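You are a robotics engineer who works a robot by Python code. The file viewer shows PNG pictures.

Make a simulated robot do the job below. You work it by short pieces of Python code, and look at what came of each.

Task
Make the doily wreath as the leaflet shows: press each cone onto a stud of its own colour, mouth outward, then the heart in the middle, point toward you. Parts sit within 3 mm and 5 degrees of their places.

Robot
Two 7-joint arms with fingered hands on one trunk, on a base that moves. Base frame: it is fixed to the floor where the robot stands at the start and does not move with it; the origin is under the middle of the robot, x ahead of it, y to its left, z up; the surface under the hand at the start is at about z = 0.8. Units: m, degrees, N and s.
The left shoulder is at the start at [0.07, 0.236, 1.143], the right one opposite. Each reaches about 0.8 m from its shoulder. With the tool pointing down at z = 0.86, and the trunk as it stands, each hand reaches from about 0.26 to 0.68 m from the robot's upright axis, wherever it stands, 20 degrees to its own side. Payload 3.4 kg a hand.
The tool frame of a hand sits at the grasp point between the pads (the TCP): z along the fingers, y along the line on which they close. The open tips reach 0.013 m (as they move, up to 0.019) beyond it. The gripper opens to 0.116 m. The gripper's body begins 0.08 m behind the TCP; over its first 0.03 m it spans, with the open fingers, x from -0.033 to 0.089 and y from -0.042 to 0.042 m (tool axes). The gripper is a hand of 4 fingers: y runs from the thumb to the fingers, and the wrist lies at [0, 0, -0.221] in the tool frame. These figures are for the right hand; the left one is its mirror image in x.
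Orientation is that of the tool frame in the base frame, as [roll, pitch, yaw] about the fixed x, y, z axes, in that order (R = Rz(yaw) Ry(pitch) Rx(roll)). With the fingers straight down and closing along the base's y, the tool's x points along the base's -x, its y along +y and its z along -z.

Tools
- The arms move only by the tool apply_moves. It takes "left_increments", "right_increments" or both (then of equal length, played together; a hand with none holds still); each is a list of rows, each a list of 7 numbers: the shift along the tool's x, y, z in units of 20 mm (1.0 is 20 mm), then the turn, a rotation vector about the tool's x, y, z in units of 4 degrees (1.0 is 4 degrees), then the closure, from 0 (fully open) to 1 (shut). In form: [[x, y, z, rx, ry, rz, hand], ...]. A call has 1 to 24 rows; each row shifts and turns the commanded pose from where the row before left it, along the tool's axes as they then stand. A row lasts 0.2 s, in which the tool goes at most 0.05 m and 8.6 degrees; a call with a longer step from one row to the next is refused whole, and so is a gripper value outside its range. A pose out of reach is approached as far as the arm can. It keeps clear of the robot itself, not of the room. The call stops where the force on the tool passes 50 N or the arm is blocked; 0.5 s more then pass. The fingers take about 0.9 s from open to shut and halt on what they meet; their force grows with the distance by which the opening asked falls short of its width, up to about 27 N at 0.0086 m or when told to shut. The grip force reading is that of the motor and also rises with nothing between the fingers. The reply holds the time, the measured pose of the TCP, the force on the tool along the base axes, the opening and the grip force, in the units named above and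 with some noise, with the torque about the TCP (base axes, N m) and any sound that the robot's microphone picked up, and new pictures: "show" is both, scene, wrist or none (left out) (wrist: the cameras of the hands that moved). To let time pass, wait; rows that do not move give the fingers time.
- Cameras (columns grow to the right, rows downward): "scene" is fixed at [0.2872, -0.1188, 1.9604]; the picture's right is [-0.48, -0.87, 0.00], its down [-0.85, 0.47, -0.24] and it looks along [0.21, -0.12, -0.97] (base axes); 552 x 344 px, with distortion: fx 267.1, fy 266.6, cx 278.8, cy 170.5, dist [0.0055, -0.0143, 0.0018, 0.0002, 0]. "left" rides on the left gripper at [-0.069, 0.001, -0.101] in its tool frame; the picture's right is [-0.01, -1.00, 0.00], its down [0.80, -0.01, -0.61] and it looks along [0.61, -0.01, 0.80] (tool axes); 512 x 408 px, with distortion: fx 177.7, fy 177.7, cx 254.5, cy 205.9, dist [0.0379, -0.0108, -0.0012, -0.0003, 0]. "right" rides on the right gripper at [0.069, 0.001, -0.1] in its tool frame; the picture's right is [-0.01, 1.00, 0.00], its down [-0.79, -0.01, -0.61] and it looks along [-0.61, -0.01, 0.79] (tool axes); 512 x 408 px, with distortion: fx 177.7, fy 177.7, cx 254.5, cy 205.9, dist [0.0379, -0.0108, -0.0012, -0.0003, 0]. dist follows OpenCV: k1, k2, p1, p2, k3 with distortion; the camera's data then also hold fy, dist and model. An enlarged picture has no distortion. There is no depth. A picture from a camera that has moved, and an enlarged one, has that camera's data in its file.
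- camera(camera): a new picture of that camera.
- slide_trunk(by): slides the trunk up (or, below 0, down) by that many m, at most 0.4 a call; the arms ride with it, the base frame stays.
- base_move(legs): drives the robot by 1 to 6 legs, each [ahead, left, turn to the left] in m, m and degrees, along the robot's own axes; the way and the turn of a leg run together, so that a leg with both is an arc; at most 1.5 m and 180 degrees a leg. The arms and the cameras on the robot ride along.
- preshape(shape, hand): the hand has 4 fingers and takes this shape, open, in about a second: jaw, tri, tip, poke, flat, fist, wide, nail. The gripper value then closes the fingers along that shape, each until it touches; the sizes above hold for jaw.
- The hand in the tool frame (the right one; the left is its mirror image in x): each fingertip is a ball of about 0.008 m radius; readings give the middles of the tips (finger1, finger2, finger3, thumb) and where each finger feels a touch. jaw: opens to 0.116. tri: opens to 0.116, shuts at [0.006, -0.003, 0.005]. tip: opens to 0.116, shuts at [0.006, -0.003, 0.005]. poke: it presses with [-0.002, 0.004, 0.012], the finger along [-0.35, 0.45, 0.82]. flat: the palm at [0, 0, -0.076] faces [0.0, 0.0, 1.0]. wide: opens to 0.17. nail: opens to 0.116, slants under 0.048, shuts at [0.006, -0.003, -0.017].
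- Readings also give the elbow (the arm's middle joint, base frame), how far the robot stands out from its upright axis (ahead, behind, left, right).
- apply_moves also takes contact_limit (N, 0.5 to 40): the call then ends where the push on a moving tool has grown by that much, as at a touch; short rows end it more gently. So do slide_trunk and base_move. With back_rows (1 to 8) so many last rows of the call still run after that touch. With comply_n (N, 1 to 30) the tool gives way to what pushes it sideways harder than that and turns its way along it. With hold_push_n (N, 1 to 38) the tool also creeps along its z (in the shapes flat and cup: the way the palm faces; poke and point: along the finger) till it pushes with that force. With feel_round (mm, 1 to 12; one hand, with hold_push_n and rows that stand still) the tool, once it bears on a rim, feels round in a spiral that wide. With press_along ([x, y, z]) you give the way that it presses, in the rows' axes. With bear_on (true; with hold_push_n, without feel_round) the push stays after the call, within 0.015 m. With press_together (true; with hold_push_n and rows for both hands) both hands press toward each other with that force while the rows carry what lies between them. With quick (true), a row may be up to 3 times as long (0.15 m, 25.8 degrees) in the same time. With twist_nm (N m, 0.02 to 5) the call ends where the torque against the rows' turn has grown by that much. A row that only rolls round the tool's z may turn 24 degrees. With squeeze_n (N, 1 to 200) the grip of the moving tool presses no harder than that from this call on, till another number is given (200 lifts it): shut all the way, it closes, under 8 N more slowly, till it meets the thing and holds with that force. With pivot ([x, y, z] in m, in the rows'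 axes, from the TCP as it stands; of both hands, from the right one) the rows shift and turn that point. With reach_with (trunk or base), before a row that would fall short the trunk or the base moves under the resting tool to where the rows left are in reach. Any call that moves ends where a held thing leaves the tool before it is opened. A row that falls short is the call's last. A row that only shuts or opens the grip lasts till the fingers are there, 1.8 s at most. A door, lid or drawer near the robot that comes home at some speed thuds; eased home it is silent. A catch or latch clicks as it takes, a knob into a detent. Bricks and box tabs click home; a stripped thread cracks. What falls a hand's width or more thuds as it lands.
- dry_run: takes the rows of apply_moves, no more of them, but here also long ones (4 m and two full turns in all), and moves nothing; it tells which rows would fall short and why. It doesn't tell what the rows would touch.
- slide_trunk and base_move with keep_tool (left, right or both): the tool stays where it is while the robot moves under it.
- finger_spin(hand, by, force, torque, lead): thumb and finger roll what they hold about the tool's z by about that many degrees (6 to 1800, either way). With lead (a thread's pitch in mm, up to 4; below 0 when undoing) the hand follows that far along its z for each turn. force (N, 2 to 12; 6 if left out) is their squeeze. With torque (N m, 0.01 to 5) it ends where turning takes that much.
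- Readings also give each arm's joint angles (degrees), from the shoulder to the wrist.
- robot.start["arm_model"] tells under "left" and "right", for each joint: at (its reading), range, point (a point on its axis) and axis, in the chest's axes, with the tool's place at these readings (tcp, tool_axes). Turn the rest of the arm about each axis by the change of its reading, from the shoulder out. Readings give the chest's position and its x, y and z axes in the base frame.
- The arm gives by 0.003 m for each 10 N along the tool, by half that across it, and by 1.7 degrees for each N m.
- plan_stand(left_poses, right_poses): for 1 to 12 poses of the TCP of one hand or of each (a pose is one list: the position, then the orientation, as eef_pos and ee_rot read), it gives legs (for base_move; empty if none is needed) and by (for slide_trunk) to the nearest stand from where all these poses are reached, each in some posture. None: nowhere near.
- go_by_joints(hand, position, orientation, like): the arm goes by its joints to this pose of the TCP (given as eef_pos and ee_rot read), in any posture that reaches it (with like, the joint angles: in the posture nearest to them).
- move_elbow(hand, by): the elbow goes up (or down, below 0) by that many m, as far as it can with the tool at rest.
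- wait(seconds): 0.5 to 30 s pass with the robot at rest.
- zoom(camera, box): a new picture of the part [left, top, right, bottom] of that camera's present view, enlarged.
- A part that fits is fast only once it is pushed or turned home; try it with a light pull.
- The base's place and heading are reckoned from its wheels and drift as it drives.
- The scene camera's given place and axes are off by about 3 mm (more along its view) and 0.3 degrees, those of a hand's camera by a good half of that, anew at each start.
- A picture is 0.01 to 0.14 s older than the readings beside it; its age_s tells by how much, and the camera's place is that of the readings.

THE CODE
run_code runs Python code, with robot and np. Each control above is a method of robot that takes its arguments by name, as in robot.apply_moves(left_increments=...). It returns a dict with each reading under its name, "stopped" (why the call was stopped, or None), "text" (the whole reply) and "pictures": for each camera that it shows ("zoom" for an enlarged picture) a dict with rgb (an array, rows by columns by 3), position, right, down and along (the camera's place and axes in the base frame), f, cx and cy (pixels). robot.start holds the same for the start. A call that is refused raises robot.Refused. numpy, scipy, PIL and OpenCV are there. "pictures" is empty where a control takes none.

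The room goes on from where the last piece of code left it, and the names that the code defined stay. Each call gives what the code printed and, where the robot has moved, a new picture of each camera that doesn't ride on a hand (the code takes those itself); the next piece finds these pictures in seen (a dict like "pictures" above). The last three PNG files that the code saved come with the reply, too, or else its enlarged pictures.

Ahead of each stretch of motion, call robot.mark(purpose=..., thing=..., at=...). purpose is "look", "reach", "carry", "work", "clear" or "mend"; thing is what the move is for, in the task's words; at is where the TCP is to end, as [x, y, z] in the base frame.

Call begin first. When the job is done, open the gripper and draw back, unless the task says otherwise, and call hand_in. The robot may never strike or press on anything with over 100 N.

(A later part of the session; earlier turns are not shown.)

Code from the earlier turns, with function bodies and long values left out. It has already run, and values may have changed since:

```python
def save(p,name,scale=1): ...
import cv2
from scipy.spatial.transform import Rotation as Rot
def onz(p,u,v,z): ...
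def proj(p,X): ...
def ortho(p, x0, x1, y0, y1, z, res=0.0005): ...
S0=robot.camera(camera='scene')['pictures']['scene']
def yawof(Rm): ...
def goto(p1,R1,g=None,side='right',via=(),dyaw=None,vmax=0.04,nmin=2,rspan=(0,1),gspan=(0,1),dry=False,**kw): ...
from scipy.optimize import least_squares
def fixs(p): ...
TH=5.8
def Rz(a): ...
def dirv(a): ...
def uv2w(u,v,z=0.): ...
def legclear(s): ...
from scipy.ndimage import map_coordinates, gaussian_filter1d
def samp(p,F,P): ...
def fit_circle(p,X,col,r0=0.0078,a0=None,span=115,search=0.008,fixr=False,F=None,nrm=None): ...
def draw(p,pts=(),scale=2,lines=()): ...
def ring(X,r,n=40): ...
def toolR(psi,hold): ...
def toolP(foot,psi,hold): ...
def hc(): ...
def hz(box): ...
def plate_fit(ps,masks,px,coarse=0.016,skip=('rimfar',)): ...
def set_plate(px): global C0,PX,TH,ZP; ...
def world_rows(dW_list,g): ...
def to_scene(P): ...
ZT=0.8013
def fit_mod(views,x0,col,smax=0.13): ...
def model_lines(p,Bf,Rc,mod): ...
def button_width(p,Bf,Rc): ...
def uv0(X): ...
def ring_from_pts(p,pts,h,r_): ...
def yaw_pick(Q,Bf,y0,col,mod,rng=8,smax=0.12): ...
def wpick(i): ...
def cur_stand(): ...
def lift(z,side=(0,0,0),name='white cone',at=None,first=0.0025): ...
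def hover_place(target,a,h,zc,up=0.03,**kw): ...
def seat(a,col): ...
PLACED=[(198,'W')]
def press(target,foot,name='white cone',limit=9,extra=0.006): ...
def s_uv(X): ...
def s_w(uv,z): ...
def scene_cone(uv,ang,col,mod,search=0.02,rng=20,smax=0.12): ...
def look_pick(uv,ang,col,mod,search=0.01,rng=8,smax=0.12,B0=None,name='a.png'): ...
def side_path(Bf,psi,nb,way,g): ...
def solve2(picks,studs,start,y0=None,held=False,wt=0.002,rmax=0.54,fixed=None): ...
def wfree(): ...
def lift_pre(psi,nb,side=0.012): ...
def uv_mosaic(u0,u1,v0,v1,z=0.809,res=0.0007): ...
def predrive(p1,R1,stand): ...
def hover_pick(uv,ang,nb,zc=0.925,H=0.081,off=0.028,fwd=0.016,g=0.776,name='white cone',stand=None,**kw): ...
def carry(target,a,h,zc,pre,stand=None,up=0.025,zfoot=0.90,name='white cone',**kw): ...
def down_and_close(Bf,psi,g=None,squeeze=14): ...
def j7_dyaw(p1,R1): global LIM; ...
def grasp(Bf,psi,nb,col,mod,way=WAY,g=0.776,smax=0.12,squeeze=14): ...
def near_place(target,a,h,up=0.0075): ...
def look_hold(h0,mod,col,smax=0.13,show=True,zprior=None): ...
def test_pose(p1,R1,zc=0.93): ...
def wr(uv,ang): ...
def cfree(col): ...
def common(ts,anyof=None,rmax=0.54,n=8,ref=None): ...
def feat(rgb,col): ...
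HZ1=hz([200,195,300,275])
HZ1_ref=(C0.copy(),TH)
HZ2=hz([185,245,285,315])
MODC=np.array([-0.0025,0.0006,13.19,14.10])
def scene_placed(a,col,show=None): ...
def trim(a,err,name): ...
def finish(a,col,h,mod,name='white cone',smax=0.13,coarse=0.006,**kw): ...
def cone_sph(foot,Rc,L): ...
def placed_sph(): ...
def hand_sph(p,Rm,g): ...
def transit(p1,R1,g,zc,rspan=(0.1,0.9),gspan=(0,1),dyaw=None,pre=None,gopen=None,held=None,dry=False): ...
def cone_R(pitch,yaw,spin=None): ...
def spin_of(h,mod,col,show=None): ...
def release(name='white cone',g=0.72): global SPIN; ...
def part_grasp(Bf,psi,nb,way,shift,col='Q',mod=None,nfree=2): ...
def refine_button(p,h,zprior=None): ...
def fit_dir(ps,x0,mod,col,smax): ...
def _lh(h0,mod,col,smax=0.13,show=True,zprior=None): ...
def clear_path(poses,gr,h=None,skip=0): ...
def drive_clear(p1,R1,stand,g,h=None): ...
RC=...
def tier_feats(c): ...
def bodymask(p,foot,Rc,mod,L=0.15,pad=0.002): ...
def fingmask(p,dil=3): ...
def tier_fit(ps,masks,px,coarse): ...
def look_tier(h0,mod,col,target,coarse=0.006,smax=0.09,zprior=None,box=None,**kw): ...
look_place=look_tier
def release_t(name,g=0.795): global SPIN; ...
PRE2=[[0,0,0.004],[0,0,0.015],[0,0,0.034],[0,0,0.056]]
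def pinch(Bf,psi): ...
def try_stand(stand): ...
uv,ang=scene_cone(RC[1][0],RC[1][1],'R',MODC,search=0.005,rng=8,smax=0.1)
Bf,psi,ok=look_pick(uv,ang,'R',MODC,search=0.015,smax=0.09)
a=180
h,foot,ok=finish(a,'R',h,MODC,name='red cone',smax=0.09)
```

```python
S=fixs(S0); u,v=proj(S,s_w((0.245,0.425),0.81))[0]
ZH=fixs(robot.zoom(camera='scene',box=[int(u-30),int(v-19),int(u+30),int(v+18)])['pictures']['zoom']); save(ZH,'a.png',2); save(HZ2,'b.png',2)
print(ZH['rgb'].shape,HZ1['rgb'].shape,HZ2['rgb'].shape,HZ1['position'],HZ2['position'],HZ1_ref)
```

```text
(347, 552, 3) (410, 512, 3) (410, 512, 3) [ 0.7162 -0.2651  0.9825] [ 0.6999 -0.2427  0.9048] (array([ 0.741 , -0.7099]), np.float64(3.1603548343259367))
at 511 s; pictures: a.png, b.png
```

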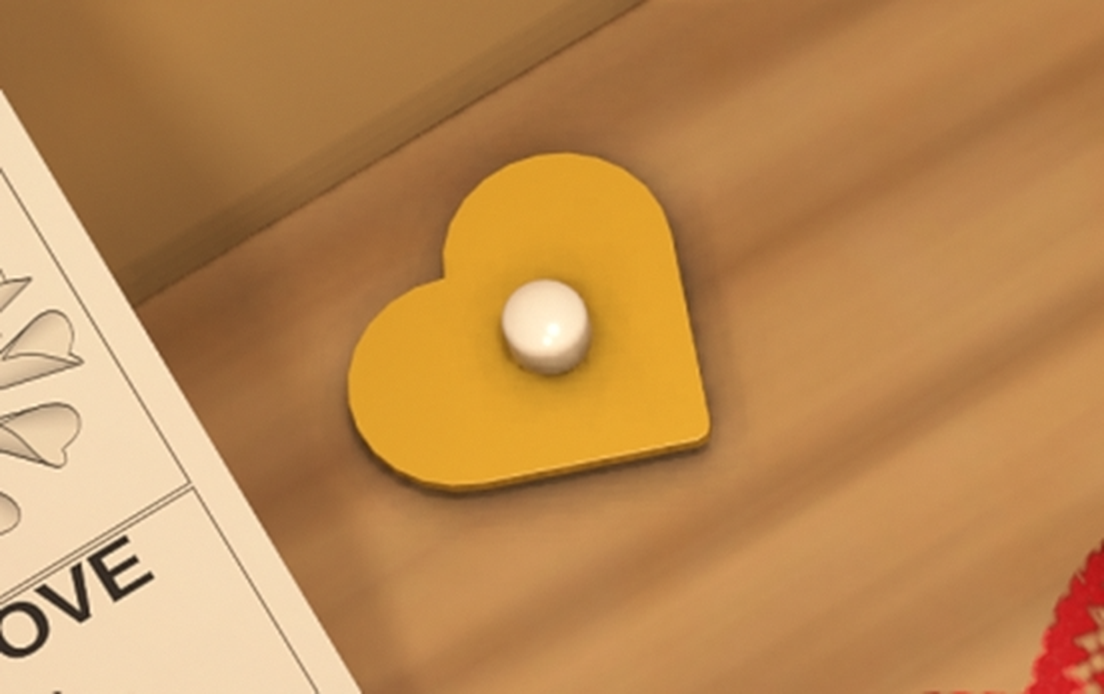

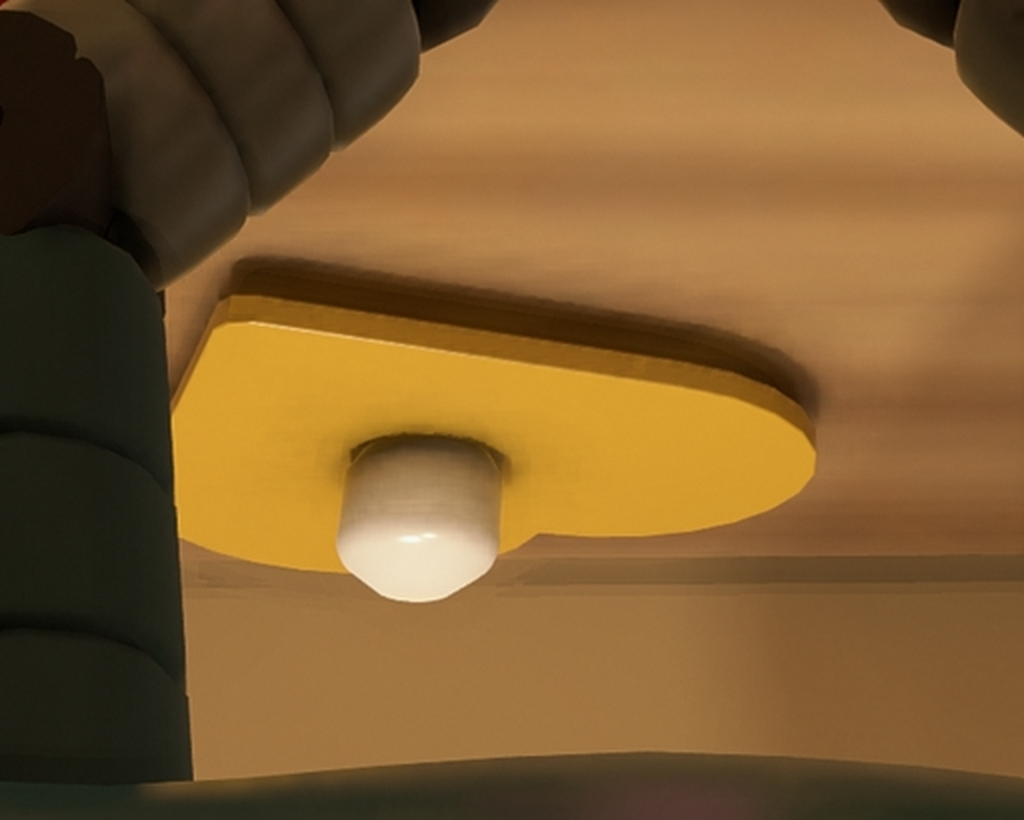

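```python
def T2(*obs):
    A=np.zeros((3,3)); b=np.zeros(3)
    for p,u,v in obs:
        o=p['position']; d=onz(p,u/2-0.25,v/2-0.25,0.8)-o; d/=np.linalg.norm(d); Pm=np.eye(3)-np.outer(d,d); A+=Pm; b+=Pm@o
    return np.linalg.solve(A,b)
N=T2((HZ1,571,498),(HZ2,540,534)); print('notch',N, N[2]-ZT)
zt=N[2]
for zt in (0.808,0.8095,0.811):
    print(zt,[np.round(onz(p,u/2,v/2,zt),4) for p,u,v in ((HZ1,571,498),(HZ2,540,534))],'knob near base',[np.round(onz(p,u/2,v/2,zt),4) for p,u,v in ((HZ1,487,363),(HZ2,425,435))])
# plate thickness and knob from the low view
zt=0.8095; Pn=onz(HZ2,500/2,358/2,zt)
for dz in (-0.002,-0.003,-0.004,-0.005,-0.008): print(dz,proj(HZ2,Pn+[0,0,dz])[0]*2)
K=onz(HZ2,425/2,435/2,zt); d=K-HZ2['position']; d[2]=0; d/=np.linalg.norm(d); Kc=K+0.01*d
for dz in (0,0.008,0.012,0.016,0.02): print(dz,[np.round(proj(HZ2,Kc+[0,0,dz]+o)[0]*2) for o in (0*d,0.01*np.cross([0,0,1],d),-0.01*np.cross([0,0,1],d))])
im,m=ortho(ZH,*(s_w((0.245,0.425),0)[0]+np.array([-0.07,0.07])),*(s_w((0.245,0.425),0)[1]+np.array([-0.07,0.07])),0.8095,0.0002); save(im,'a.png')
print([s_uv(onz(ZH,u/2,v/2,0.8095)) for u,v in ((444,278),(707,434),(550,335))])
```

```text
notch [ 0.9883 -0.2535  0.8137] 0.012389229062567675
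0.808 [array([ 0.9975, -0.2533,  0.808 ]), array([ 1.0067, -0.2539,  0.808 ])] knob near base [array([ 0.9575, -0.2685,  0.808 ]), array([ 0.9655, -0.2694,  0.808 ])]
0.8095 [array([ 0.995 , -0.2534,  0.8095]), array([ 1.002 , -0.2537,  0.8095])] knob near base [array([ 0.9555, -0.2685,  0.8095]), array([ 0.9614, -0.269 ,  0.8095])]
0.811 [array([ 0.9926, -0.2535,  0.811 ]), array([ 0.9972, -0.2535,  0.811 ])] knob near base [array([ 0.9534, -0.2684,  0.811 ]), array([ 0.9572, -0.2685,  0.811 ])]
-0.002 [501.1576 342.6556]
-0.003 [501.7313 335.0498]
-0.004 [502.3018 327.4878]
-0.005 [502.869  319.9692]
-0.008 [504.5513 297.6701]
0 [array([422., 461.]), array([492., 464.]), array([352., 457.])]
0.008 [array([416., 520.]), array([488., 523.]), array([344., 516.])]
0.012 [array([413., 550.]), array([486., 553.]), array([340., 547.])]
0.016 [array([410., 581.]), array([483., 584.]), array([336., 578.])]
0.02 [array([407., 613.]), array([481., 616.]), array([332., 610.])]
[array([0.2828, 0.4386]), array([0.2062, 0.4066]), array([0.2532, 0.4247])]
at 511 s; pictures: a.png
```

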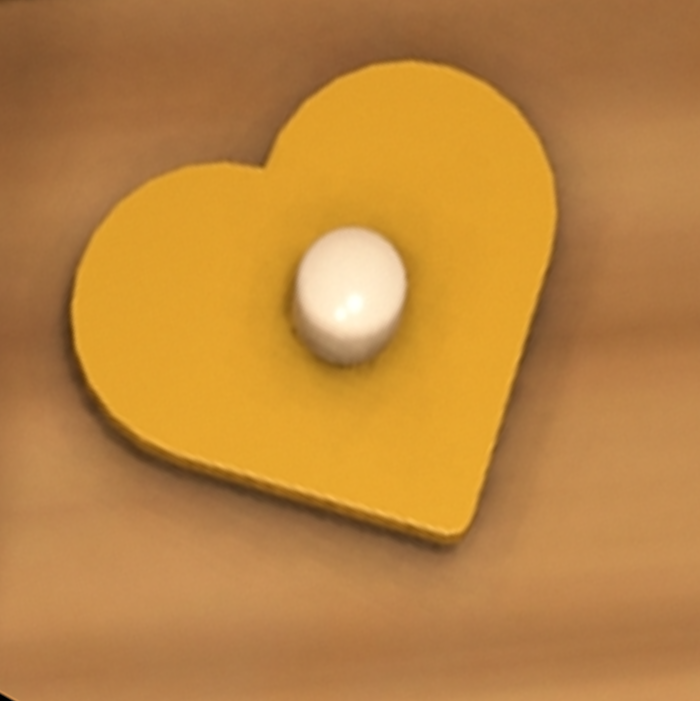

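```python
stand=(-0.447,0.535,25); print(legclear(stand),min(legclear(cur_stand()+(np.array(stand)-cur_stand())*t) for t in np.linspace(0,1,9)))
uv,ang=scene_cone(RC[0][0],RC[0][1],'R',MODC,search=0.005,rng=8,smax=0.1)
r=release_t('red cone')
r=hover_pick(uv,ang,0,H=0.088,off=0.0,fwd=0.014,g=0.76,pre=PRE2,zc=0.975,name='red cone',gspan=(0.4,0.5),stand=stand)
Bf,psi,ok=look_pick(uv,ang,'R',MODC,search=0.02,smax=0.09); print(ok)
```

```text
0.1049099900375699 0.08313290148506175
scene: uv [-0.0395  0.3716] ang 2.0 score 0.3
t 511.9 pos [0.671, -0.7145, 0.8811] rot [180.0, 12.2, -177.8] F [-0.3, -0.6, 1.0] gap 0.022 gf 0.0 q [86.4, 119.1, -97.6, 66.6, -77.8, 70.1, 60.4] stop None
   > right joints allow a turn about the tool's z of: [110.0, -230.0]
   tips [[0.0192, 0.0192, 0.0038], [-0.0193, 0.016, 0.0047], [-0.0187, -0.0154, 0.0045], [0.019, -0.0195, 0.0051]] touch None
turn 182 [ 58.  91. -61. 130. -84.  91. -28.] 0.0
clear [ 0  3 16 34 47 51 50 49 47 46 46 49 47 44 44 52 67 87 92 99 99 99 99 99 99 99 99 99 99]
29 rows; every row is in reach
t 518.9 pos [0.5982, -0.2508, 0.909] rot [-179.5, 9.1, 4.6] F [-0.7, 1.3, -0.6] gap 0.0266 gf 0.0 q [78.1, 91.7, -81.4, 131.8, -83.8, 90.9, -27.2] stop None
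   > right joints allow a turn about the tool's z of: [190.0, -140.0]
base [0.26, -0.1961, 27.8] wanted [ 0.2615 -0.1965] 27.749088320883338
t 520.9 pos [0.682, -0.3347, 0.9096] rot [-179.5, 9.0, 5.0] F [0.3, 0.1, -0.1] gap 0.0266 gf 0.1 q [78.1, 91.8, -81.4, 131.9, -83.8, 90.9, -27.1] stop None
button [ 0.6772 -0.3442  0.8013] uv [-0.0389  0.3676] r 8.11 n 48 yaw rel 2.8
True
at 521 s; pictures: scene, b.png, a.png
```

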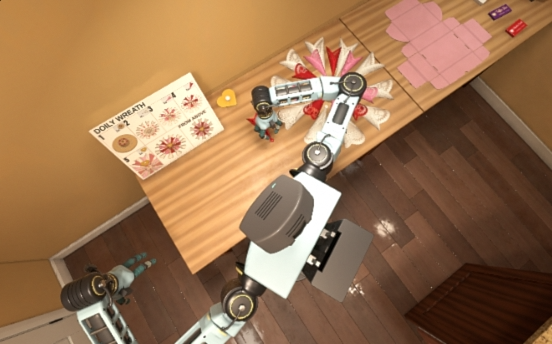

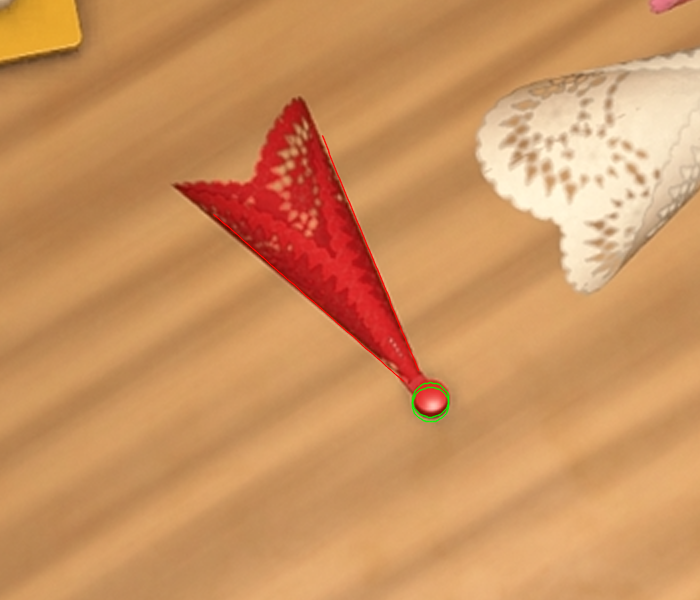

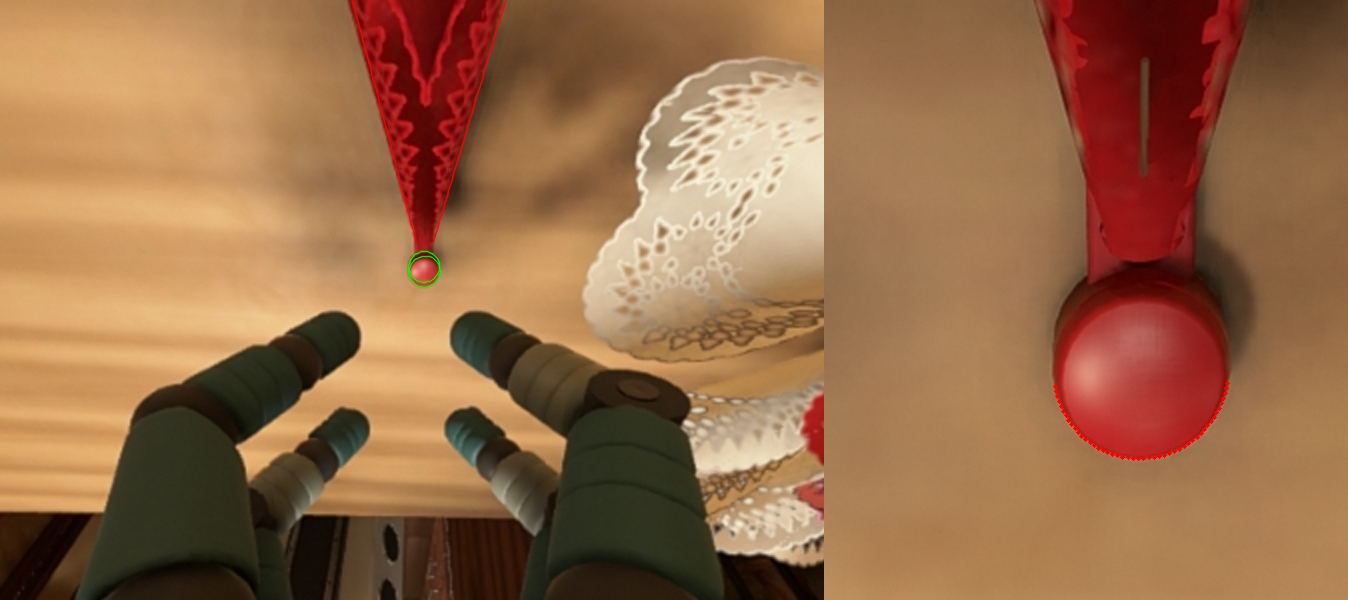

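```python
h=pinch(Bf,psi)
a=252
r=carry(seat(a,'R'),a,h,0.98,lift_pre(psi,-1,0.006)+[np.array([0,0,0.09])+0.006*dirv(psi+90)],up=0.035,name='red cone',held=h,rspan=(0.1,0.78))
h,foot,Rc=look_place(h,MODC,'R',lambda:seat(a,'R'),coarse=0.016,smax=0.09); print(spin_of(h,MODC,'R'))
```

```text
t 522.6 pos [0.7006, -0.3434, 0.8232] rot [-179.8, 9.0, 5.5] F [-0.1, 0.3, -0.3] gap 0.0266 gf 0.0 q [68.4, 87.4, -88.0, 124.2, -94.1, 78.8, -31.1] stop None
   > right joints allow a turn about the tool's z of: [200.0, -140.0]
   tips [[0.0187, 0.0219, 0.0042], [-0.0194, 0.0213, 0.0039], [-0.0178, -0.0227, 0.0045], [0.0194, -0.0209, 0.0056]] touch None
button [ 0.6778 -0.346   0.8013] uv [-0.0383  0.3657] r 7.93 n 48 yaw rel 3.0
t 524.0 pos [0.6997, -0.3436, 0.8167] rot [-179.7, 8.9, 5.5] F [-0.7, -1.0, 1.7] gap 0.0276 gf 0.0 q [67.6, 87.3, -88.3, 124.0, -94.8, 77.9, -31.1] stop stopped in row 5 (right hand): the force on the tool changed by as much as was asked; the commanded pose now lies on the row's line, as far along as the tool got
   > right_touch: [[0.0226, 0.0226, 0.0136], -, -, [0.0223, -0.0226, 0.0143]]
   > right joints allow a turn about the tool's z of: [200.0, -140.0]
   > stopped in row 5 (right hand): the force on the tool changed by as much as was asked; the commanded pose now lies on the row's line, as far along as the tool got
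   touch z 0.8167 planned 0.818
t 526.6 pos [0.6976, -0.3437, 0.8194] rot [-179.8, 9.0, 5.5] F [0.9, 0.8, 1.0] gap 0.0179 gf 13.5 q [67.7, 87.4, -88.2, 124.2, -94.6, 78.2, -31.0] stop None
   > right_touch: [[0.0196, 0.0112, 0.0025], -, -, [0.0197, -0.0108, 0.003]]
   > right joints allow a turn about the tool's z of: [200.0, -140.0]
   tips [[0.0186, 0.0166, 0.0038], [-0.0189, 0.006, 0.0007], [-0.0192, -0.0051, 0.001], [0.0182, -0.0167, 0.0038]] touch [[0.0196, 0.0112, 0.0025], None, None, [0.0197, -0.0108, 0.003]]
hold [-0.0183  0.0013  0.0186  7.9964  0.6327] 0.17 [-1.89  0.03] edge 0.53 seam 0.056 width 16.62 ok True z by width 0.0197
(np.float64(0.2), np.float64(0.496), array([0.33, 0.27]))
turn -111 [ 57. 120. -87.  66. -57.  76. -15.] 0.0
clear [-1  2 11 27 48 58 64 64 65 68 53 49 56 58 60 68 79 89 84 75 67 40 26]
23 rows; every row is in reach
t 532.1 pos [0.7219, -0.7755, 0.9157] rot [-179.9, 7.6, -105.4] F [0.4, 1.1, -0.1] gap 0.0179 gf 14.2 q [83.4, 119.5, -89.6, 66.2, -77.4, 87.7, -10.6] stop None
   > right_touch: [[0.0197, 0.01, 0.0026], -, -, [0.0203, -0.0116, 0.0028]]
   > right joints allow a turn about the tool's z of: [180.0, -160.0]
   tips [[0.0188, 0.016, 0.0024], [-0.0189, 0.006, 0.0007], [-0.0197, -0.0051, 0.0005], [0.0182, -0.0167, 0.0038]] touch [[0.0197, 0.01, 0.0026], None, None, [0.0203, -0.0116, 0.0028]]
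hold [-0.0179  0.0013  0.0178  7.5588  1.2601] 0.11 [0.  0.1] edge 0.96 seam 0.089 width 16.88 ok True z by width 0.0180
plate [ 0.7321 -0.712   0.8088  2.6464] 0.062 111 moved [-1.5 -2.6 -1.2]
foot - stud (along, left, up) mm [ 1.91  5.67 38.66] cone yaw rel plate 253.2 pitch -0.0 roll 0.3
(np.float64(-0.0), np.float64(0.537), array([-0.21,  0.12]))
at 532 s; pictures: scene, b.png, a.png
```

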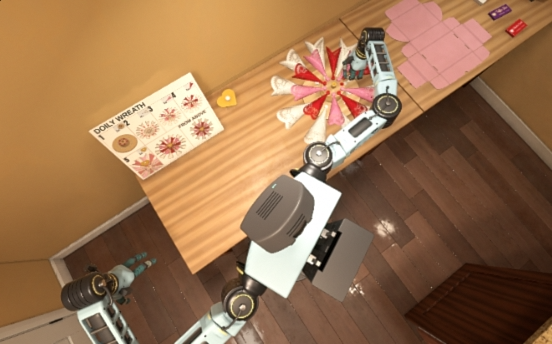

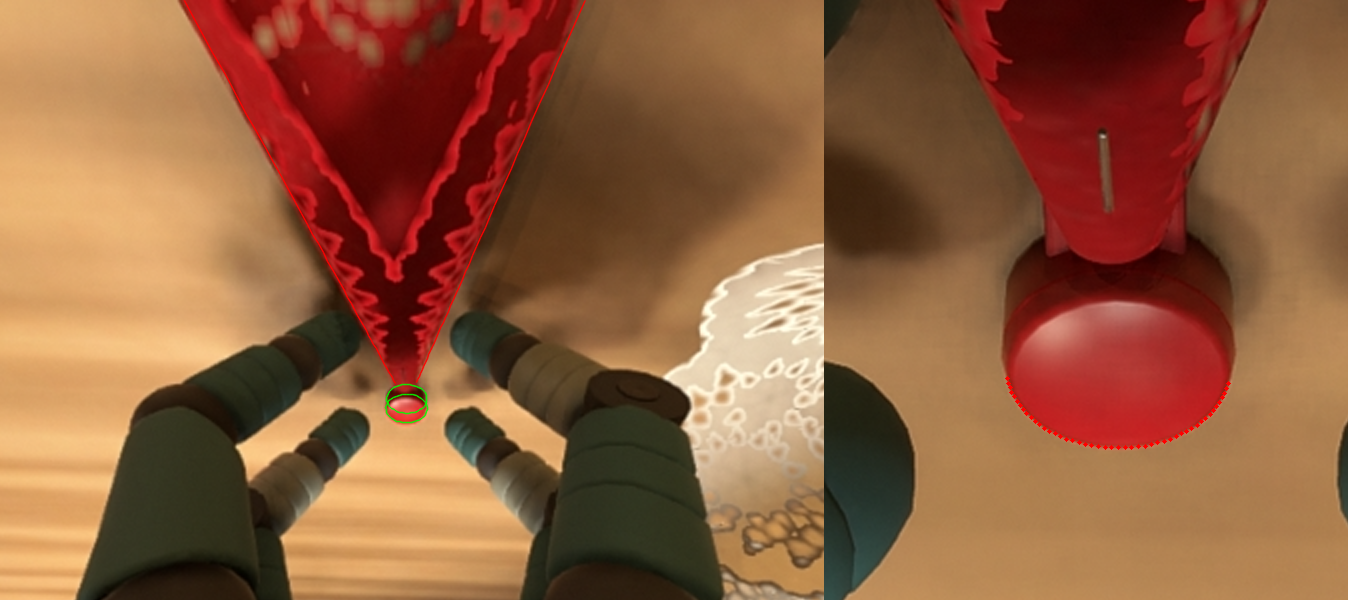

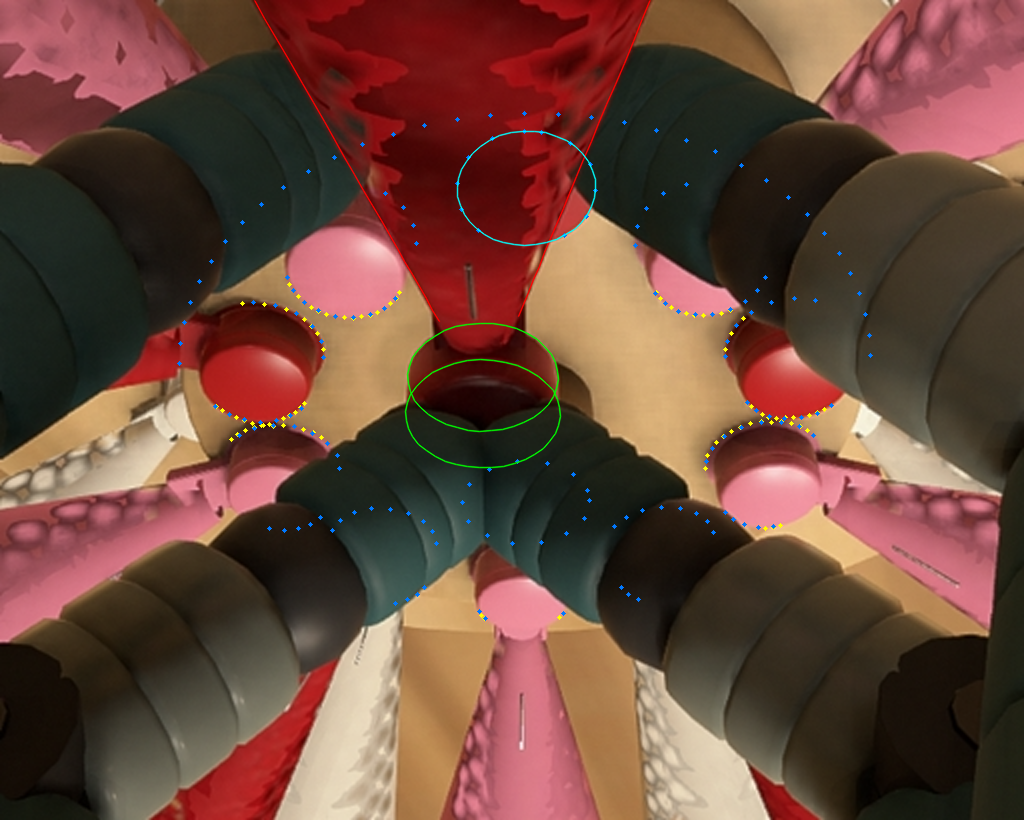

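```python
h,foot,ok=finish(a,'R',h,MODC,name='red cone',smax=0.09); print(len(PLACED))
```

```text
t 533.4 pos [0.7173, -0.7699, 0.8852] rot [179.8, 7.5, -106.6] F [0.0, 0.3, -0.8] gap 0.0179 gf 14.1 q [84.4, 120.3, -95.8, 68.6, -75.9, 82.3, -9.1] stop None
   > right_touch: [[0.0201, 0.01, 0.0033], -, -, [0.0201, -0.0117, 0.0028]]
   > right joints allow a turn about the tool's z of: [180.0, -160.0]
hold [-0.0182  0.0011  0.0181  6.6427  1.2398] 0.12 [-1.48  0.06] edge 0.64 seam 0.087 width 16.75 ok True z by width 0.0189
plate [ 0.7317 -0.7118  0.8101  2.516 ] 0.086 123 moved [-0.4  0.2  1.3]
foot - stud (along, left, up) mm [-2.52  0.81  6.51] cone yaw rel plate 252.1 pitch -0.9 roll -0.0
t 534.1 pos [0.7151, -0.7714, 0.8849] rot [179.8, 7.0, -107.2] F [0.3, -0.4, 0.8] gap 0.0179 gf 14.2 q [84.1, 120.4, -95.7, 68.7, -76.1, 82.2, -8.5] stop None
   > right_touch: [[0.0207, 0.0102, 0.003], -, -, [0.02, -0.0122, 0.0026]]
   > right joints allow a turn about the tool's z of: [180.0, -160.0]
hold [-0.0183  0.0012  0.0179  6.9424  1.1838] 0.12 [-0.6   0.11] edge 0.71 seam 0.091 width 16.82 ok True z by width 0.0183
plate [ 0.731  -0.712   0.8095  2.4957] 0.088 133 moved [-0.7 -0.3 -0.6]
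foot - stud (along, left, up) mm [-0.9  -0.07  6.84] cone yaw rel plate 251.5 pitch -0.1 roll -0.1
t 536.8 pos [0.7158, -0.7716, 0.8778] rot [179.9, 6.8, -107.1] F [-2.3, -1.0, 0.9] gap 0.0182 gf 14.2 q [83.9, 120.1, -97.0, 68.6, -75.8, 80.8, -8.5] stop stopped in row 11 (right hand): the force on the tool changed by as much as was asked; the commanded pose now lies on the row's line, as far along as the tool got
   > right_touch: [[0.0204, 0.0098, 0.003], -, -, [0.0198, -0.0118, 0.0023]]
   > right joints allow a turn about the tool's z of: [180.0, -160.0]
   > heard: snap
   > stopped in row 11 (right hand): the force on the tool changed by as much as was asked; the commanded pose now lies on the row's line, as far along as the tool got
   tips [[0.0181, 0.0154, 0.0033], [-0.0192, 0.006, -0.0001], [-0.0197, -0.0051, 0.0005], [0.018, -0.0161, 0.0044]] touch [[0.0204, 0.0098, 0.003], None, None, [0.0198, -0.0118, 0.0023]]
SNAP True
hold [-0.018   0.0012  0.0172  6.5752  1.2601] 0.06 [-0.57  0.02] edge 0.55 seam 0.101 width 16.98 ok True z by width 0.0170
plate [ 0.7315 -0.712   0.8097  2.5592] 0.062 91 moved [0.5 0.  0.2]
foot - stud (along, left, up) mm [-0.3   0.03  0.1 ] cone yaw rel plate 251.6 pitch -0.2 roll 0.0
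20
at 537 s; pictures: scene, a.png
```

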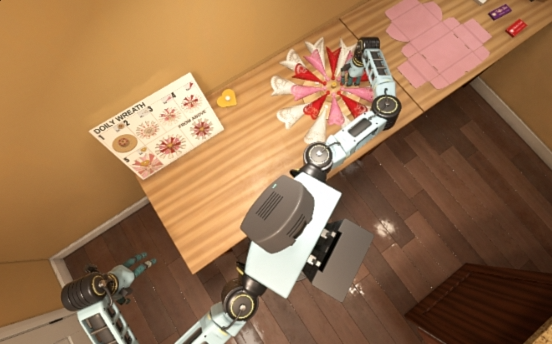

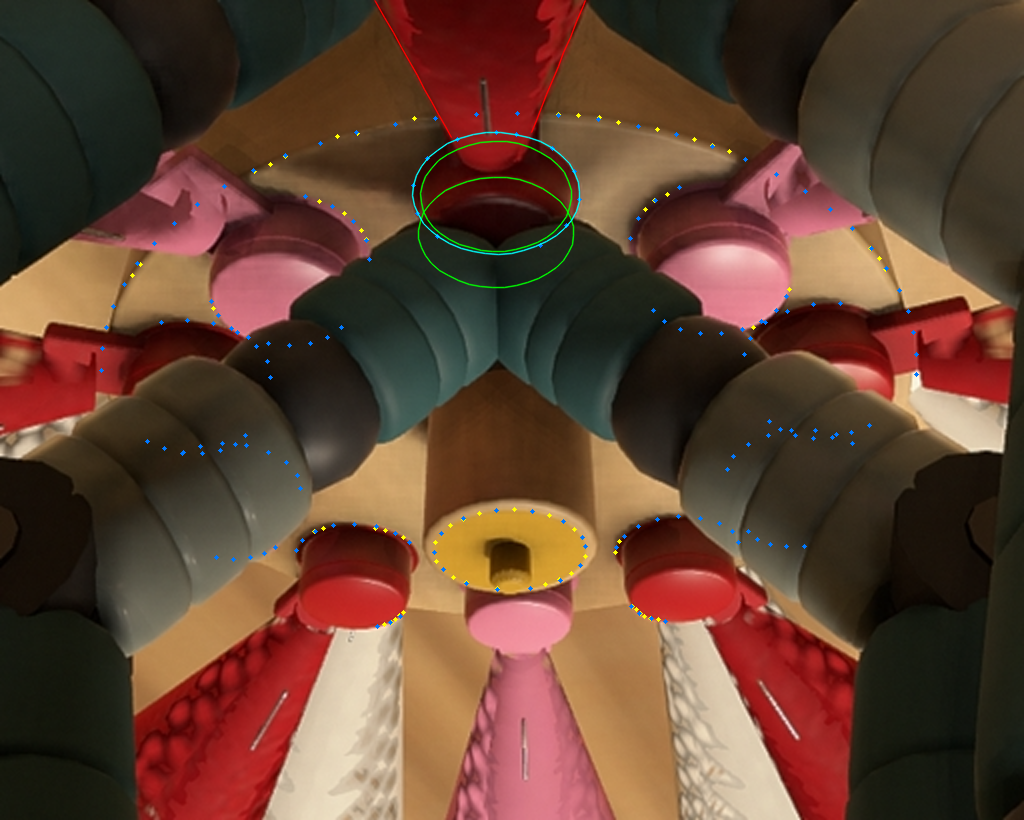

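```python
zb=fixs(robot.zoom(camera='scene',box=[50,190,170,265])['pictures']['zoom']); save(zb,'a.png',2)
col=[]
for u_ in np.arange(0.28,0.42,0.004): 
    P=np.array([s_w((u_,v_),0.0) for v_ in np.linspace(1.4,1.7,30)]); col.append((round(u_,3),[int(samp(zb,zb['rgb'][...,k].astype(float),P).mean()) for k in range(3)]))
print(col)
print(s_uv(onz(ZH,400/2,150/2,ZT)), s_uv(zb['position']))
```

```text
[(np.float64(0.28), [64, 38, 22]), (np.float64(0.284), [64, 38, 22]), (np.float64(0.288), [64, 38, 22]), (np.float64(0.292), [64, 38, 22]), (np.float64(0.296), [64, 38, 23]), (np.float64(0.3), [64, 39, 24]), (np.float64(0.304), [64, 40, 25]), (np.float64(0.308), [64, 40, 26]), (np.float64(0.312), [64, 40, 26]), (np.float64(0.316), [64, 40, 26]), (np.float64(0.32), [64, 40, 26]), (np.float64(0.324), [60, 37, 24]), (np.float64(0.328), [56, 35, 22]), (np.float64(0.332), [53, 33, 21]), (np.float64(0.336), [56, 40, 28]), (np.float64(0.34), [93, 78, 63]), (np.float64(0.344), [105, 87, 70]), (np.float64(0.348), [113, 93, 74]), (np.float64(0.352), [119, 98, 79]), (np.float64(0.356), [122, 100, 80]), (np.float64(0.36), [123, 101, 80]), (np.float64(0.364), [123, 101, 80]), (np.float64(0.368), [123, 100, 80]), (np.float64(0.372), [148, 124, 101]), (np.float64(0.376), [154, 129, 104]), (np.float64(0.38), [154, 129, 104]), (np.float64(0.384), [151, 128, 105]), (np.float64(0.388), [127, 108, 88]), (np.float64(0.392), [109, 88, 66]), (np.float64(0.396), [101, 71, 39]), (np.float64(0.4), [108, 75, 40]), (np.float64(0.404), [112, 77, 41]), (np.float64(0.408), [113, 77, 41]), (np.float64(0.412), [113, 78, 42]), (np.float64(0.416), [113, 78, 42])]
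[0.3263 0.427 ] [-0.4129  0.6015]
at 537 s; pictures: a.png
```

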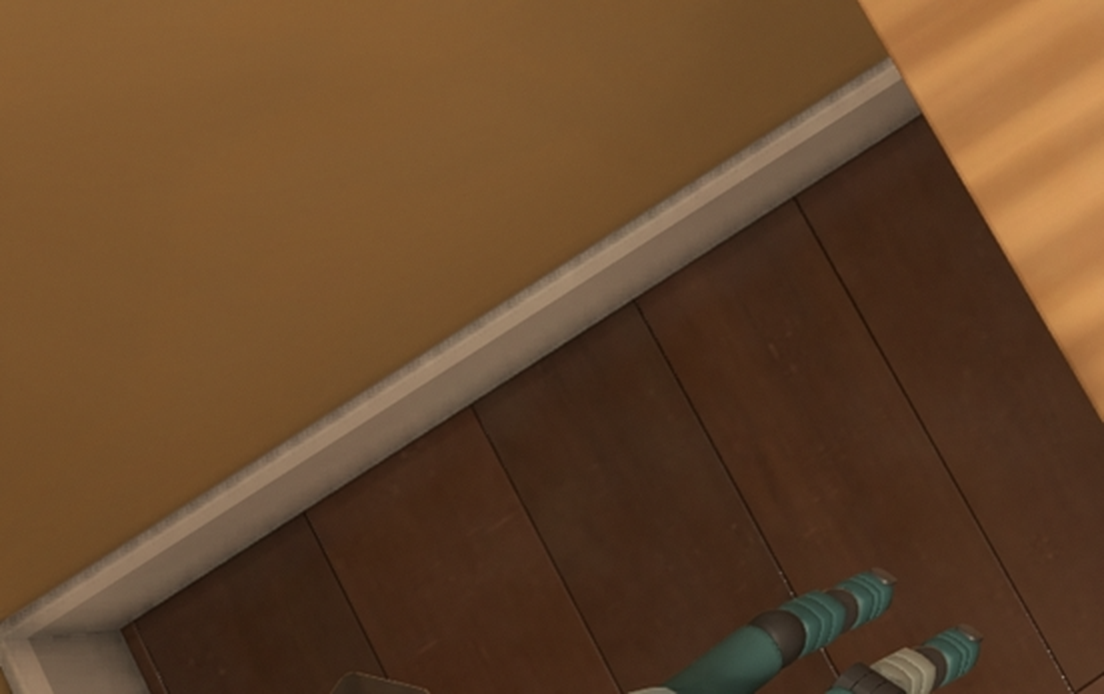

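```python
HH=np.array([0.0198,0,0.013,6,0]); ZH_=ZT+0.0115
huv=s_uv(onz(ZH,550/2,335/2,ZH_)); hang=202.7; print(huv)
r=release_t('red cone')
psi=hang+TH; K=uv2w(huv[0],huv[1],ZH_)
robot.mark(purpose='reach',thing='heart',at=[float(v) for v in toolP(K,psi,HH)])
r=transit(toolP(K+[0,0,0.06]+0.004*dirv(psi),psi,HH),toolR(psi,HH),0.69,0.965,pre=PRE2,gspan=(0.4,0.7))
Q=hc(); u,v=proj(Q,K)[0]; zk=hz([u-80,v-64,u+80,v+64]); save(np.hstack([draw(Q,lines=[(ring(K,0.011),(0,255,255))])[:800,150:874],draw(zk,lines=[(ring(K,0.011),(0,255,255))])[:800,100:924]]),'a.png')
```

```text
[0.2513 0.4252]
t 537.7 pos [0.716, -0.7717, 0.8793] rot [179.8, 6.7, -107.1] F [-0.3, 0.9, -0.3] gap 0.0215 gf 0.1 q [83.6, 120.3, -96.5, 69.0, -75.9, 81.0, -8.3] stop None
   > right joints allow a turn about the tool's z of: [180.0, -160.0]
   tips [[0.0187, 0.0184, 0.0037], [-0.0186, 0.008, 0.0007], [-0.0187, -0.008, 0.0008], [0.0176, -0.0186, 0.0044]] touch None
turn -48 [  80.   47.  -78.   56. -100.   84.  101.] 0.0
clear [ 2  5 17 34 52 61 66 56 45 40 46 69 67 79 99 86 42 23 26]
19 rows; every row is in reach
t 542.2 pos [0.9724, -0.2703, 0.8874] rot [-180.0, 6.1, -154.4] F [0.2, -0.1, -0.2] gap 0.0341 gf 0.1 q [72.6, 47.5, -65.5, 60.1, -107.1, 87.9, 101.8] stop None
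   > right joints allow a turn about the tool's z of: [70.0, -270.0]
at 542 s; pictures: scene, a.png
```

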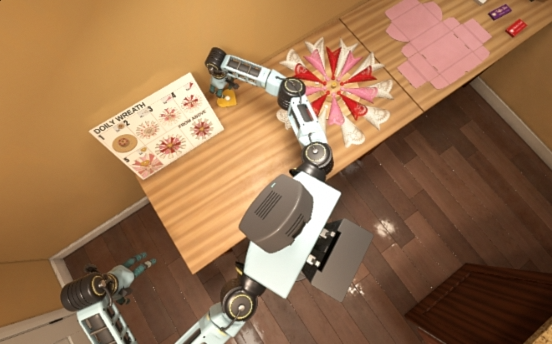

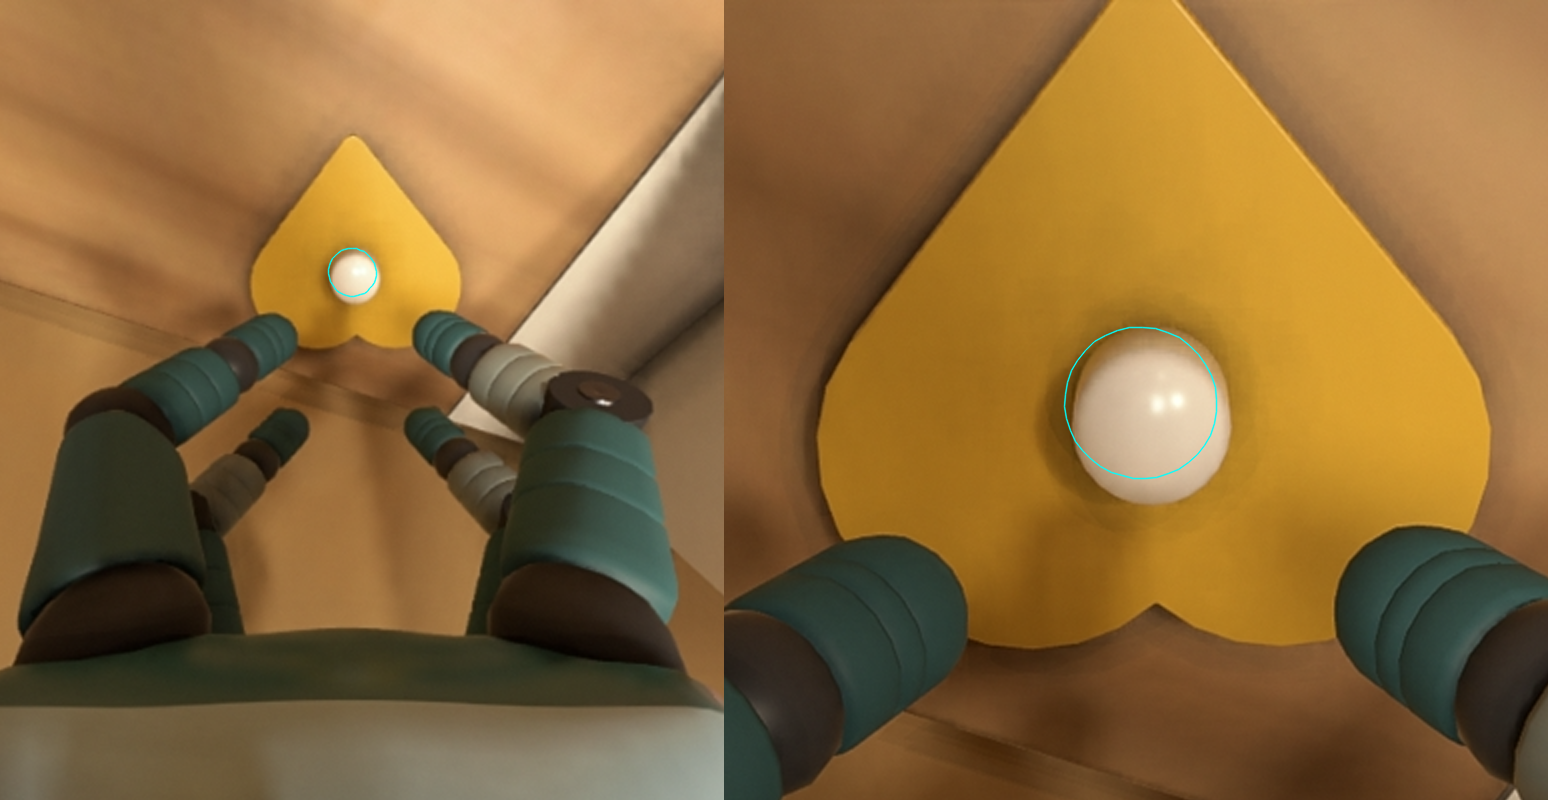

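```python
def heart_outline(m,n=26):
    cx,cy,rl,px_=m; c=np.array([-cx,cy]); P=np.array([px_,0]); d=P-c; L=np.linalg.norm(d); a0=np.arctan2(d[1],d[0])+np.arccos(rl/L); nrm=np.array([np.cos(a0),np.sin(a0)]); Tn=c+rl*nrm
    a1=np.pi+np.arcsin(min(cy/rl,1))-0.12; an=np.linspace(a0,a1,n); En=np.c_[np.cos(an),np.sin(an)]
    Pp=np.vstack([P+np.outer(np.linspace(0.13,0.98,n),Tn-P),c+rl*En]); Nn=np.vstack([np.tile(nrm,(n,1)),En])
    Pp=np.vstack([Pp,Pp*[1,-1]]); Nn=np.vstack([Nn,Nn*[1,-1]]); return np.c_[Pp,0*Pp[:,0]],np.c_[Nn,0*Nn[:,0]]
def heart_edges(p,F,M_,O,Rm,m,w):
    P,N_=heart_outline(m); Pw=O+P@Rm.T; Nw=N_@Rm.T; ds=np.linspace(-w,w,61); X=Pw[:,None,:]+ds[None,:,None]*Nw[:,None,:]
    V=samp(p,F,X); g=-gaussian_filter1d(V,1.5,axis=1,order=1); k=g.argmax(1); uv_=proj(p,Pw); H_,W_=F.shape
    ok=(k>1)&(k<59)&(samp(p,M_,X).max(1)<0.01)&(uv_[:,0]>4)&(uv_[:,0]<W_-5)&(uv_[:,1]>4)&(uv_[:,1]<H_-5)&(V[:,:6].mean(1)-V[:,-6:].mean(1)>0.06)
    return np.where(ok)[0],(Pw+ds[k][:,None]*Nw)[ok]
def heart_res(o_,idx,Qw,O,Rm,m):
    P,N_=heart_outline(m); d=(Qw-o_)@Rm; o=(o_-O)@Rm; X=o+d*(-o[2]/d[:,2])[:,None]; return ((X-P[idx])*N_[idx]).sum(1)*1000
zk=hz([u-75,v-80,u+75,v+45]); FY=cv2.GaussianBlur(feat(zk['rgb'],'Y'),(0,0),0.7); MY=fingmask(zk).astype(float)
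Kk,rk,Pk,n=fit_circle(zk,K+[0,0,0.0005],'W',r0=0.0108,a0=psi,span=80,search=0.004); print('knob',Kk,rk,n)
Kd,rd_,Pd,n=fit_circle(zk,np.r_[Kk[:2],ZH_+0.012],'W',r0=0.0102,a0=psi+180,span=100,search=0.003); print('top',Kd,rd_,n)
O=np.r_[Kk[:2],ZH_]; x=np.array([0.,psi,0.013,0.021,0.028,0.051])
for it in range(5):
    Rm=Rz(x[1]); idx,Qw=heart_edges(zk,FY,MY,O+x[0]*Rm[:,1],Rm,x[2:],0.006 if it<2 else 0.0015)
    s=least_squares(lambda y:heart_res(zk['position'],idx,Qw,O+y[0]*Rz(y[1])[:,1],Rz(y[1]),y[2:]),x,loss='cauchy',f_scale=0.2,x_scale=[.001,1,.001,.001,.001,.001]); x=s.x
print(x,x[1]-TH,len(idx),np.median(np.abs(s.fun))); MH=x[2:].copy()
Rm=Rz(x[1]); save(draw(zk,pts=[(O+x[0]*Rm[:,1]+heart_outline(MH)[0]@Rm.T,(0,0,255)),(Pk,(255,0,0)),(Pd,(255,0,255))],lines=[(ring(Kk,rk),(0,255,255))]),'a.png')
```

```text
knob [ 0.9661 -0.2731  0.8133] 0.01178362280021257 38
top [ 0.9616 -0.2752  0.8248] 0.010738632145612392 48
[ -0.0001 205.6622   0.0078   0.0207   0.0301   0.0553] 203.1030202661381 87 0.0543938727612279
at 542 s; pictures: a.png
```

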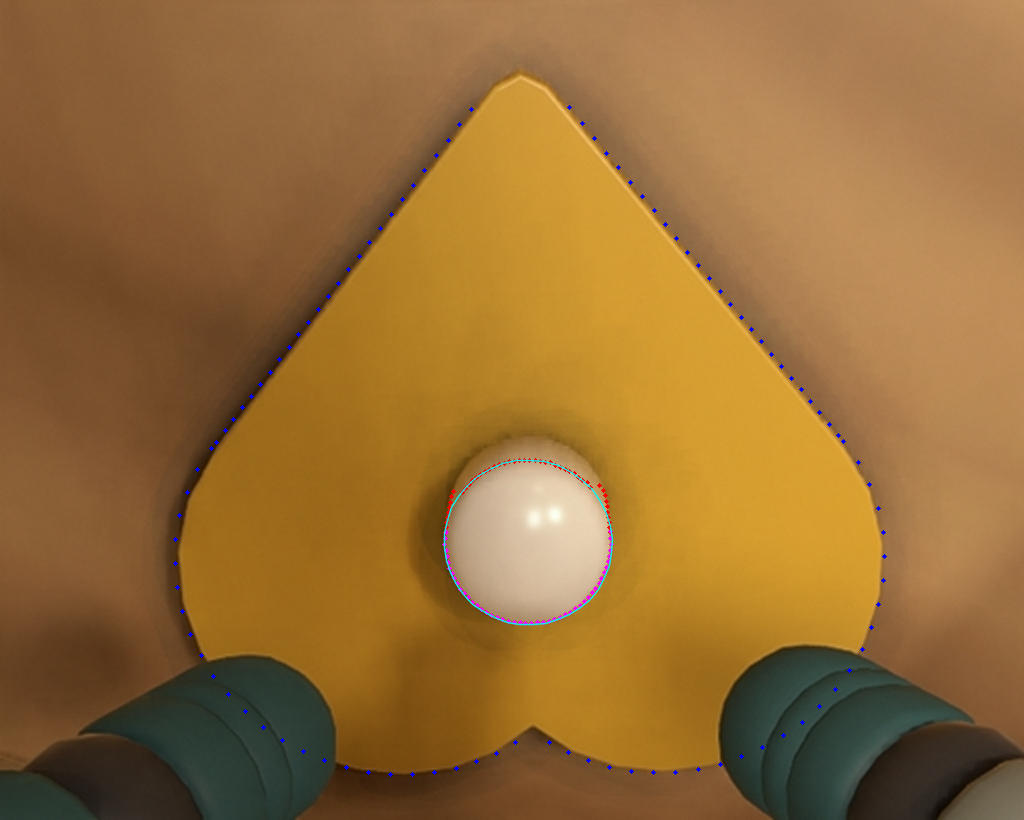

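```python
def knob_base(p,X,r0=0.0108):
    F=np.log(p['rgb'][...,2].astype(float)+8); d=p['position']-X; a0=np.degrees(np.arctan2(d[1],d[0]))
    return fit_circle(p,X,'W',r0=r0,a0=a0,span=70,search=0,F=F)
Kb,rb,Pb,n=knob_base(zk,np.r_[Kd[:2],ZH_]); print('base',Kb,rb,n)
def gold(p):
    f=p['rgb'].astype(float); return cv2.GaussianBlur((f[...,0]*0.5+f[...,1]*0.5-f[...,2])/150,(0,0),0.7)
FY=gold(zk); O=np.r_[Kb[:2],ZH_]; x=np.array([0.,psi,0.011,0.021,0.029,0.051])
for it in range(5):
    Rm=Rz(x[1]); idx,Qw=heart_edges(zk,FY,MY,O+x[0]*Rm[:,1],Rm,x[2:],0.006 if it<2 else 0.0015)
    s=least_squares(lambda y:heart_res(zk['position'],idx,Qw,O+y[0]*Rz(y[1])[:,1],Rz(y[1]),y[2:]),x,loss='cauchy',f_scale=0.2,x_scale=[.001,1,.001,.001,.001,.001]); x=s.x
print(x*[1000,1,1000,1000,1000,1000],x[1]-TH,len(idx),np.median(np.abs(s.fun))); MH=x[2:].copy(); psiH=x[1]; Rm=Rz(x[1]); KH=O+x[0]*Rm[:,1]; zk0=zk
save(draw(zk,pts=[(KH+heart_outline(MH)[0]@Rm.T,(0,0,255)),(Pb,(255,0,0))],lines=[(ring(Kb,rb),(0,255,255))]),'a.png')
```

```text
base [ 0.9628 -0.2745  0.8128] 0.011055939377656619 46
[ -0.0422 205.681   11.353   20.751   29.6203  51.521 ] 203.12183618869108 87 0.04672009131974121
at 542 s; pictures: a.png
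```

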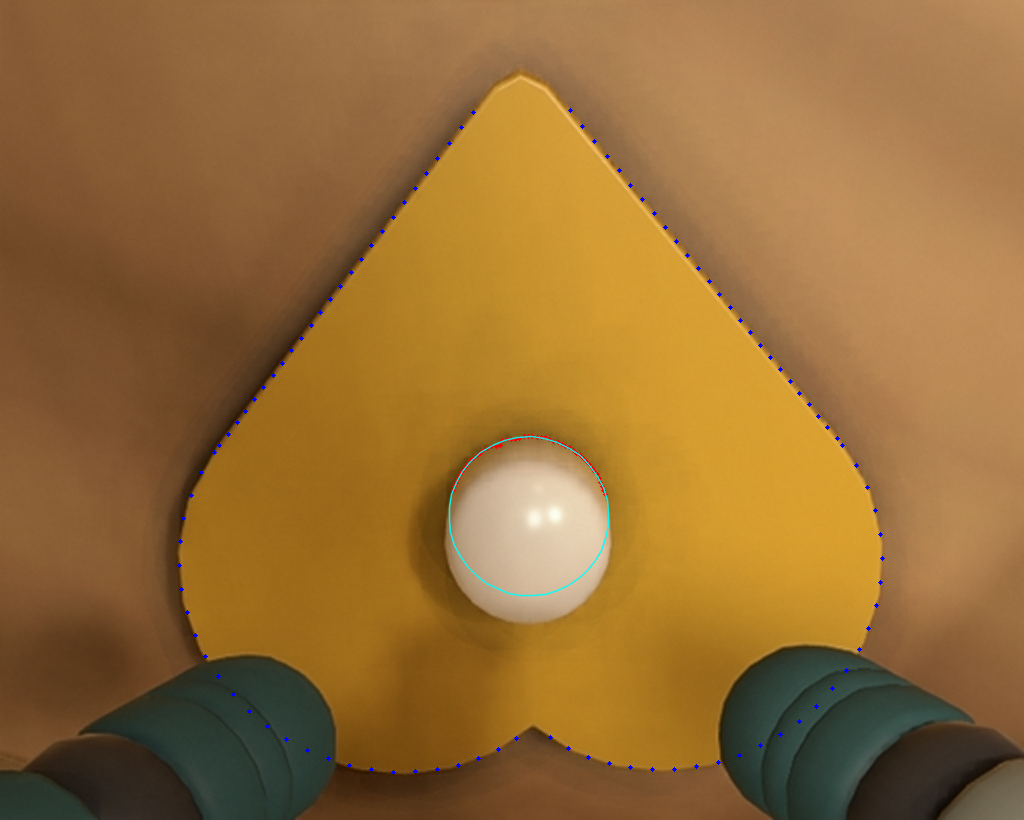

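```python
def look_heart(O,Rm,free6=False,show='a.png',prior=None,tool=False):
    Q=hc(); u,v=proj(Q,O+0.006*Rm[:,0])[0]; p=hz([max(u-125,0),max(v-105,0),u+125,v+95]); F=gold(p); M_=fingmask(p,2).astype(float)
    u,v=proj(Q,O)[0]; pk=hz([u-35,v-30,u+35,v+26])
    y=np.zeros(6); pose_=lambda y:(O+Rm@y[:3],Rm@Rot.from_rotvec(np.radians(y[3:])).as_matrix())
    for it in range(5):
        O1,R1=pose_(y); idx,Qw=heart_edges(p,F,M_,O1,R1,MH,0.005 if it<2 else 0.0015)
        def f(y):
            O2,R2=pose_(y); return np.r_[heart_res(p['position'],idx,Qw,O2,R2,MH),y[3]*(0.05 if free6 else 5),y[4]*(0.05 if free6 else 5),y[2]*(50 if prior is None else prior)]
        s=least_squares(f,y,loss='cauchy',f_scale=0.2,x_scale=[.001]*3+[1]*3); y=s.x
    O1,R1=pose_(y); Kb,rb,Pb,n=knob_base(pk,O1,0.011)
    print('heart',O1,'yaw rel',round((yawof(R1)-TH)%360,1),'pitch',round(np.degrees(np.arcsin(R1[2,0])),1),'roll',round(np.degrees(np.arcsin(R1[2,1])),1),'n',len(idx),round(np.median(np.abs(s.fun)),3),'| knob - outline mm',np.round(R1.T@(Kb-O1)*1000,2),round(rb*1000,2),n)
    if show: save(draw(p,pts=[(O1+heart_outline(MH)[0]@R1.T,(0,0,255)),(Qw,(255,0,0))],lines=[(ring(Kb,rb),(0,255,255))]),show)
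    return O1,R1,Kb
tp=toolP(KH+[0,0,0.007],psiH,HH)
r=goto(tp,toolR(psiH,HH),vmax=0.02,via=[tp+[0,0,0.03]])
O1,R1,Kb=look_heart(KH,Rz(psiH))
```

```text
t 544.4 pos [0.9806, -0.266, 0.8383] rot [-180.0, 6.1, -154.4] F [-0.3, 0.6, -0.5] gap 0.0341 gf 0.0 q [69.5, 43.1, -66.6, 51.9, -108.1, 81.8, 98.5] stop None
   > right joints allow a turn about the tool's z of: [70.0, -270.0]
heart [ 0.9613 -0.2738  0.8117] yaw rel 203.1 pitch -0.0 roll 0.0 n 87 0.048 | knob - outline mm [-0.12 -0.02 -0.  ] 11.15 48
at 544 s; pictures: scene, a.png
```

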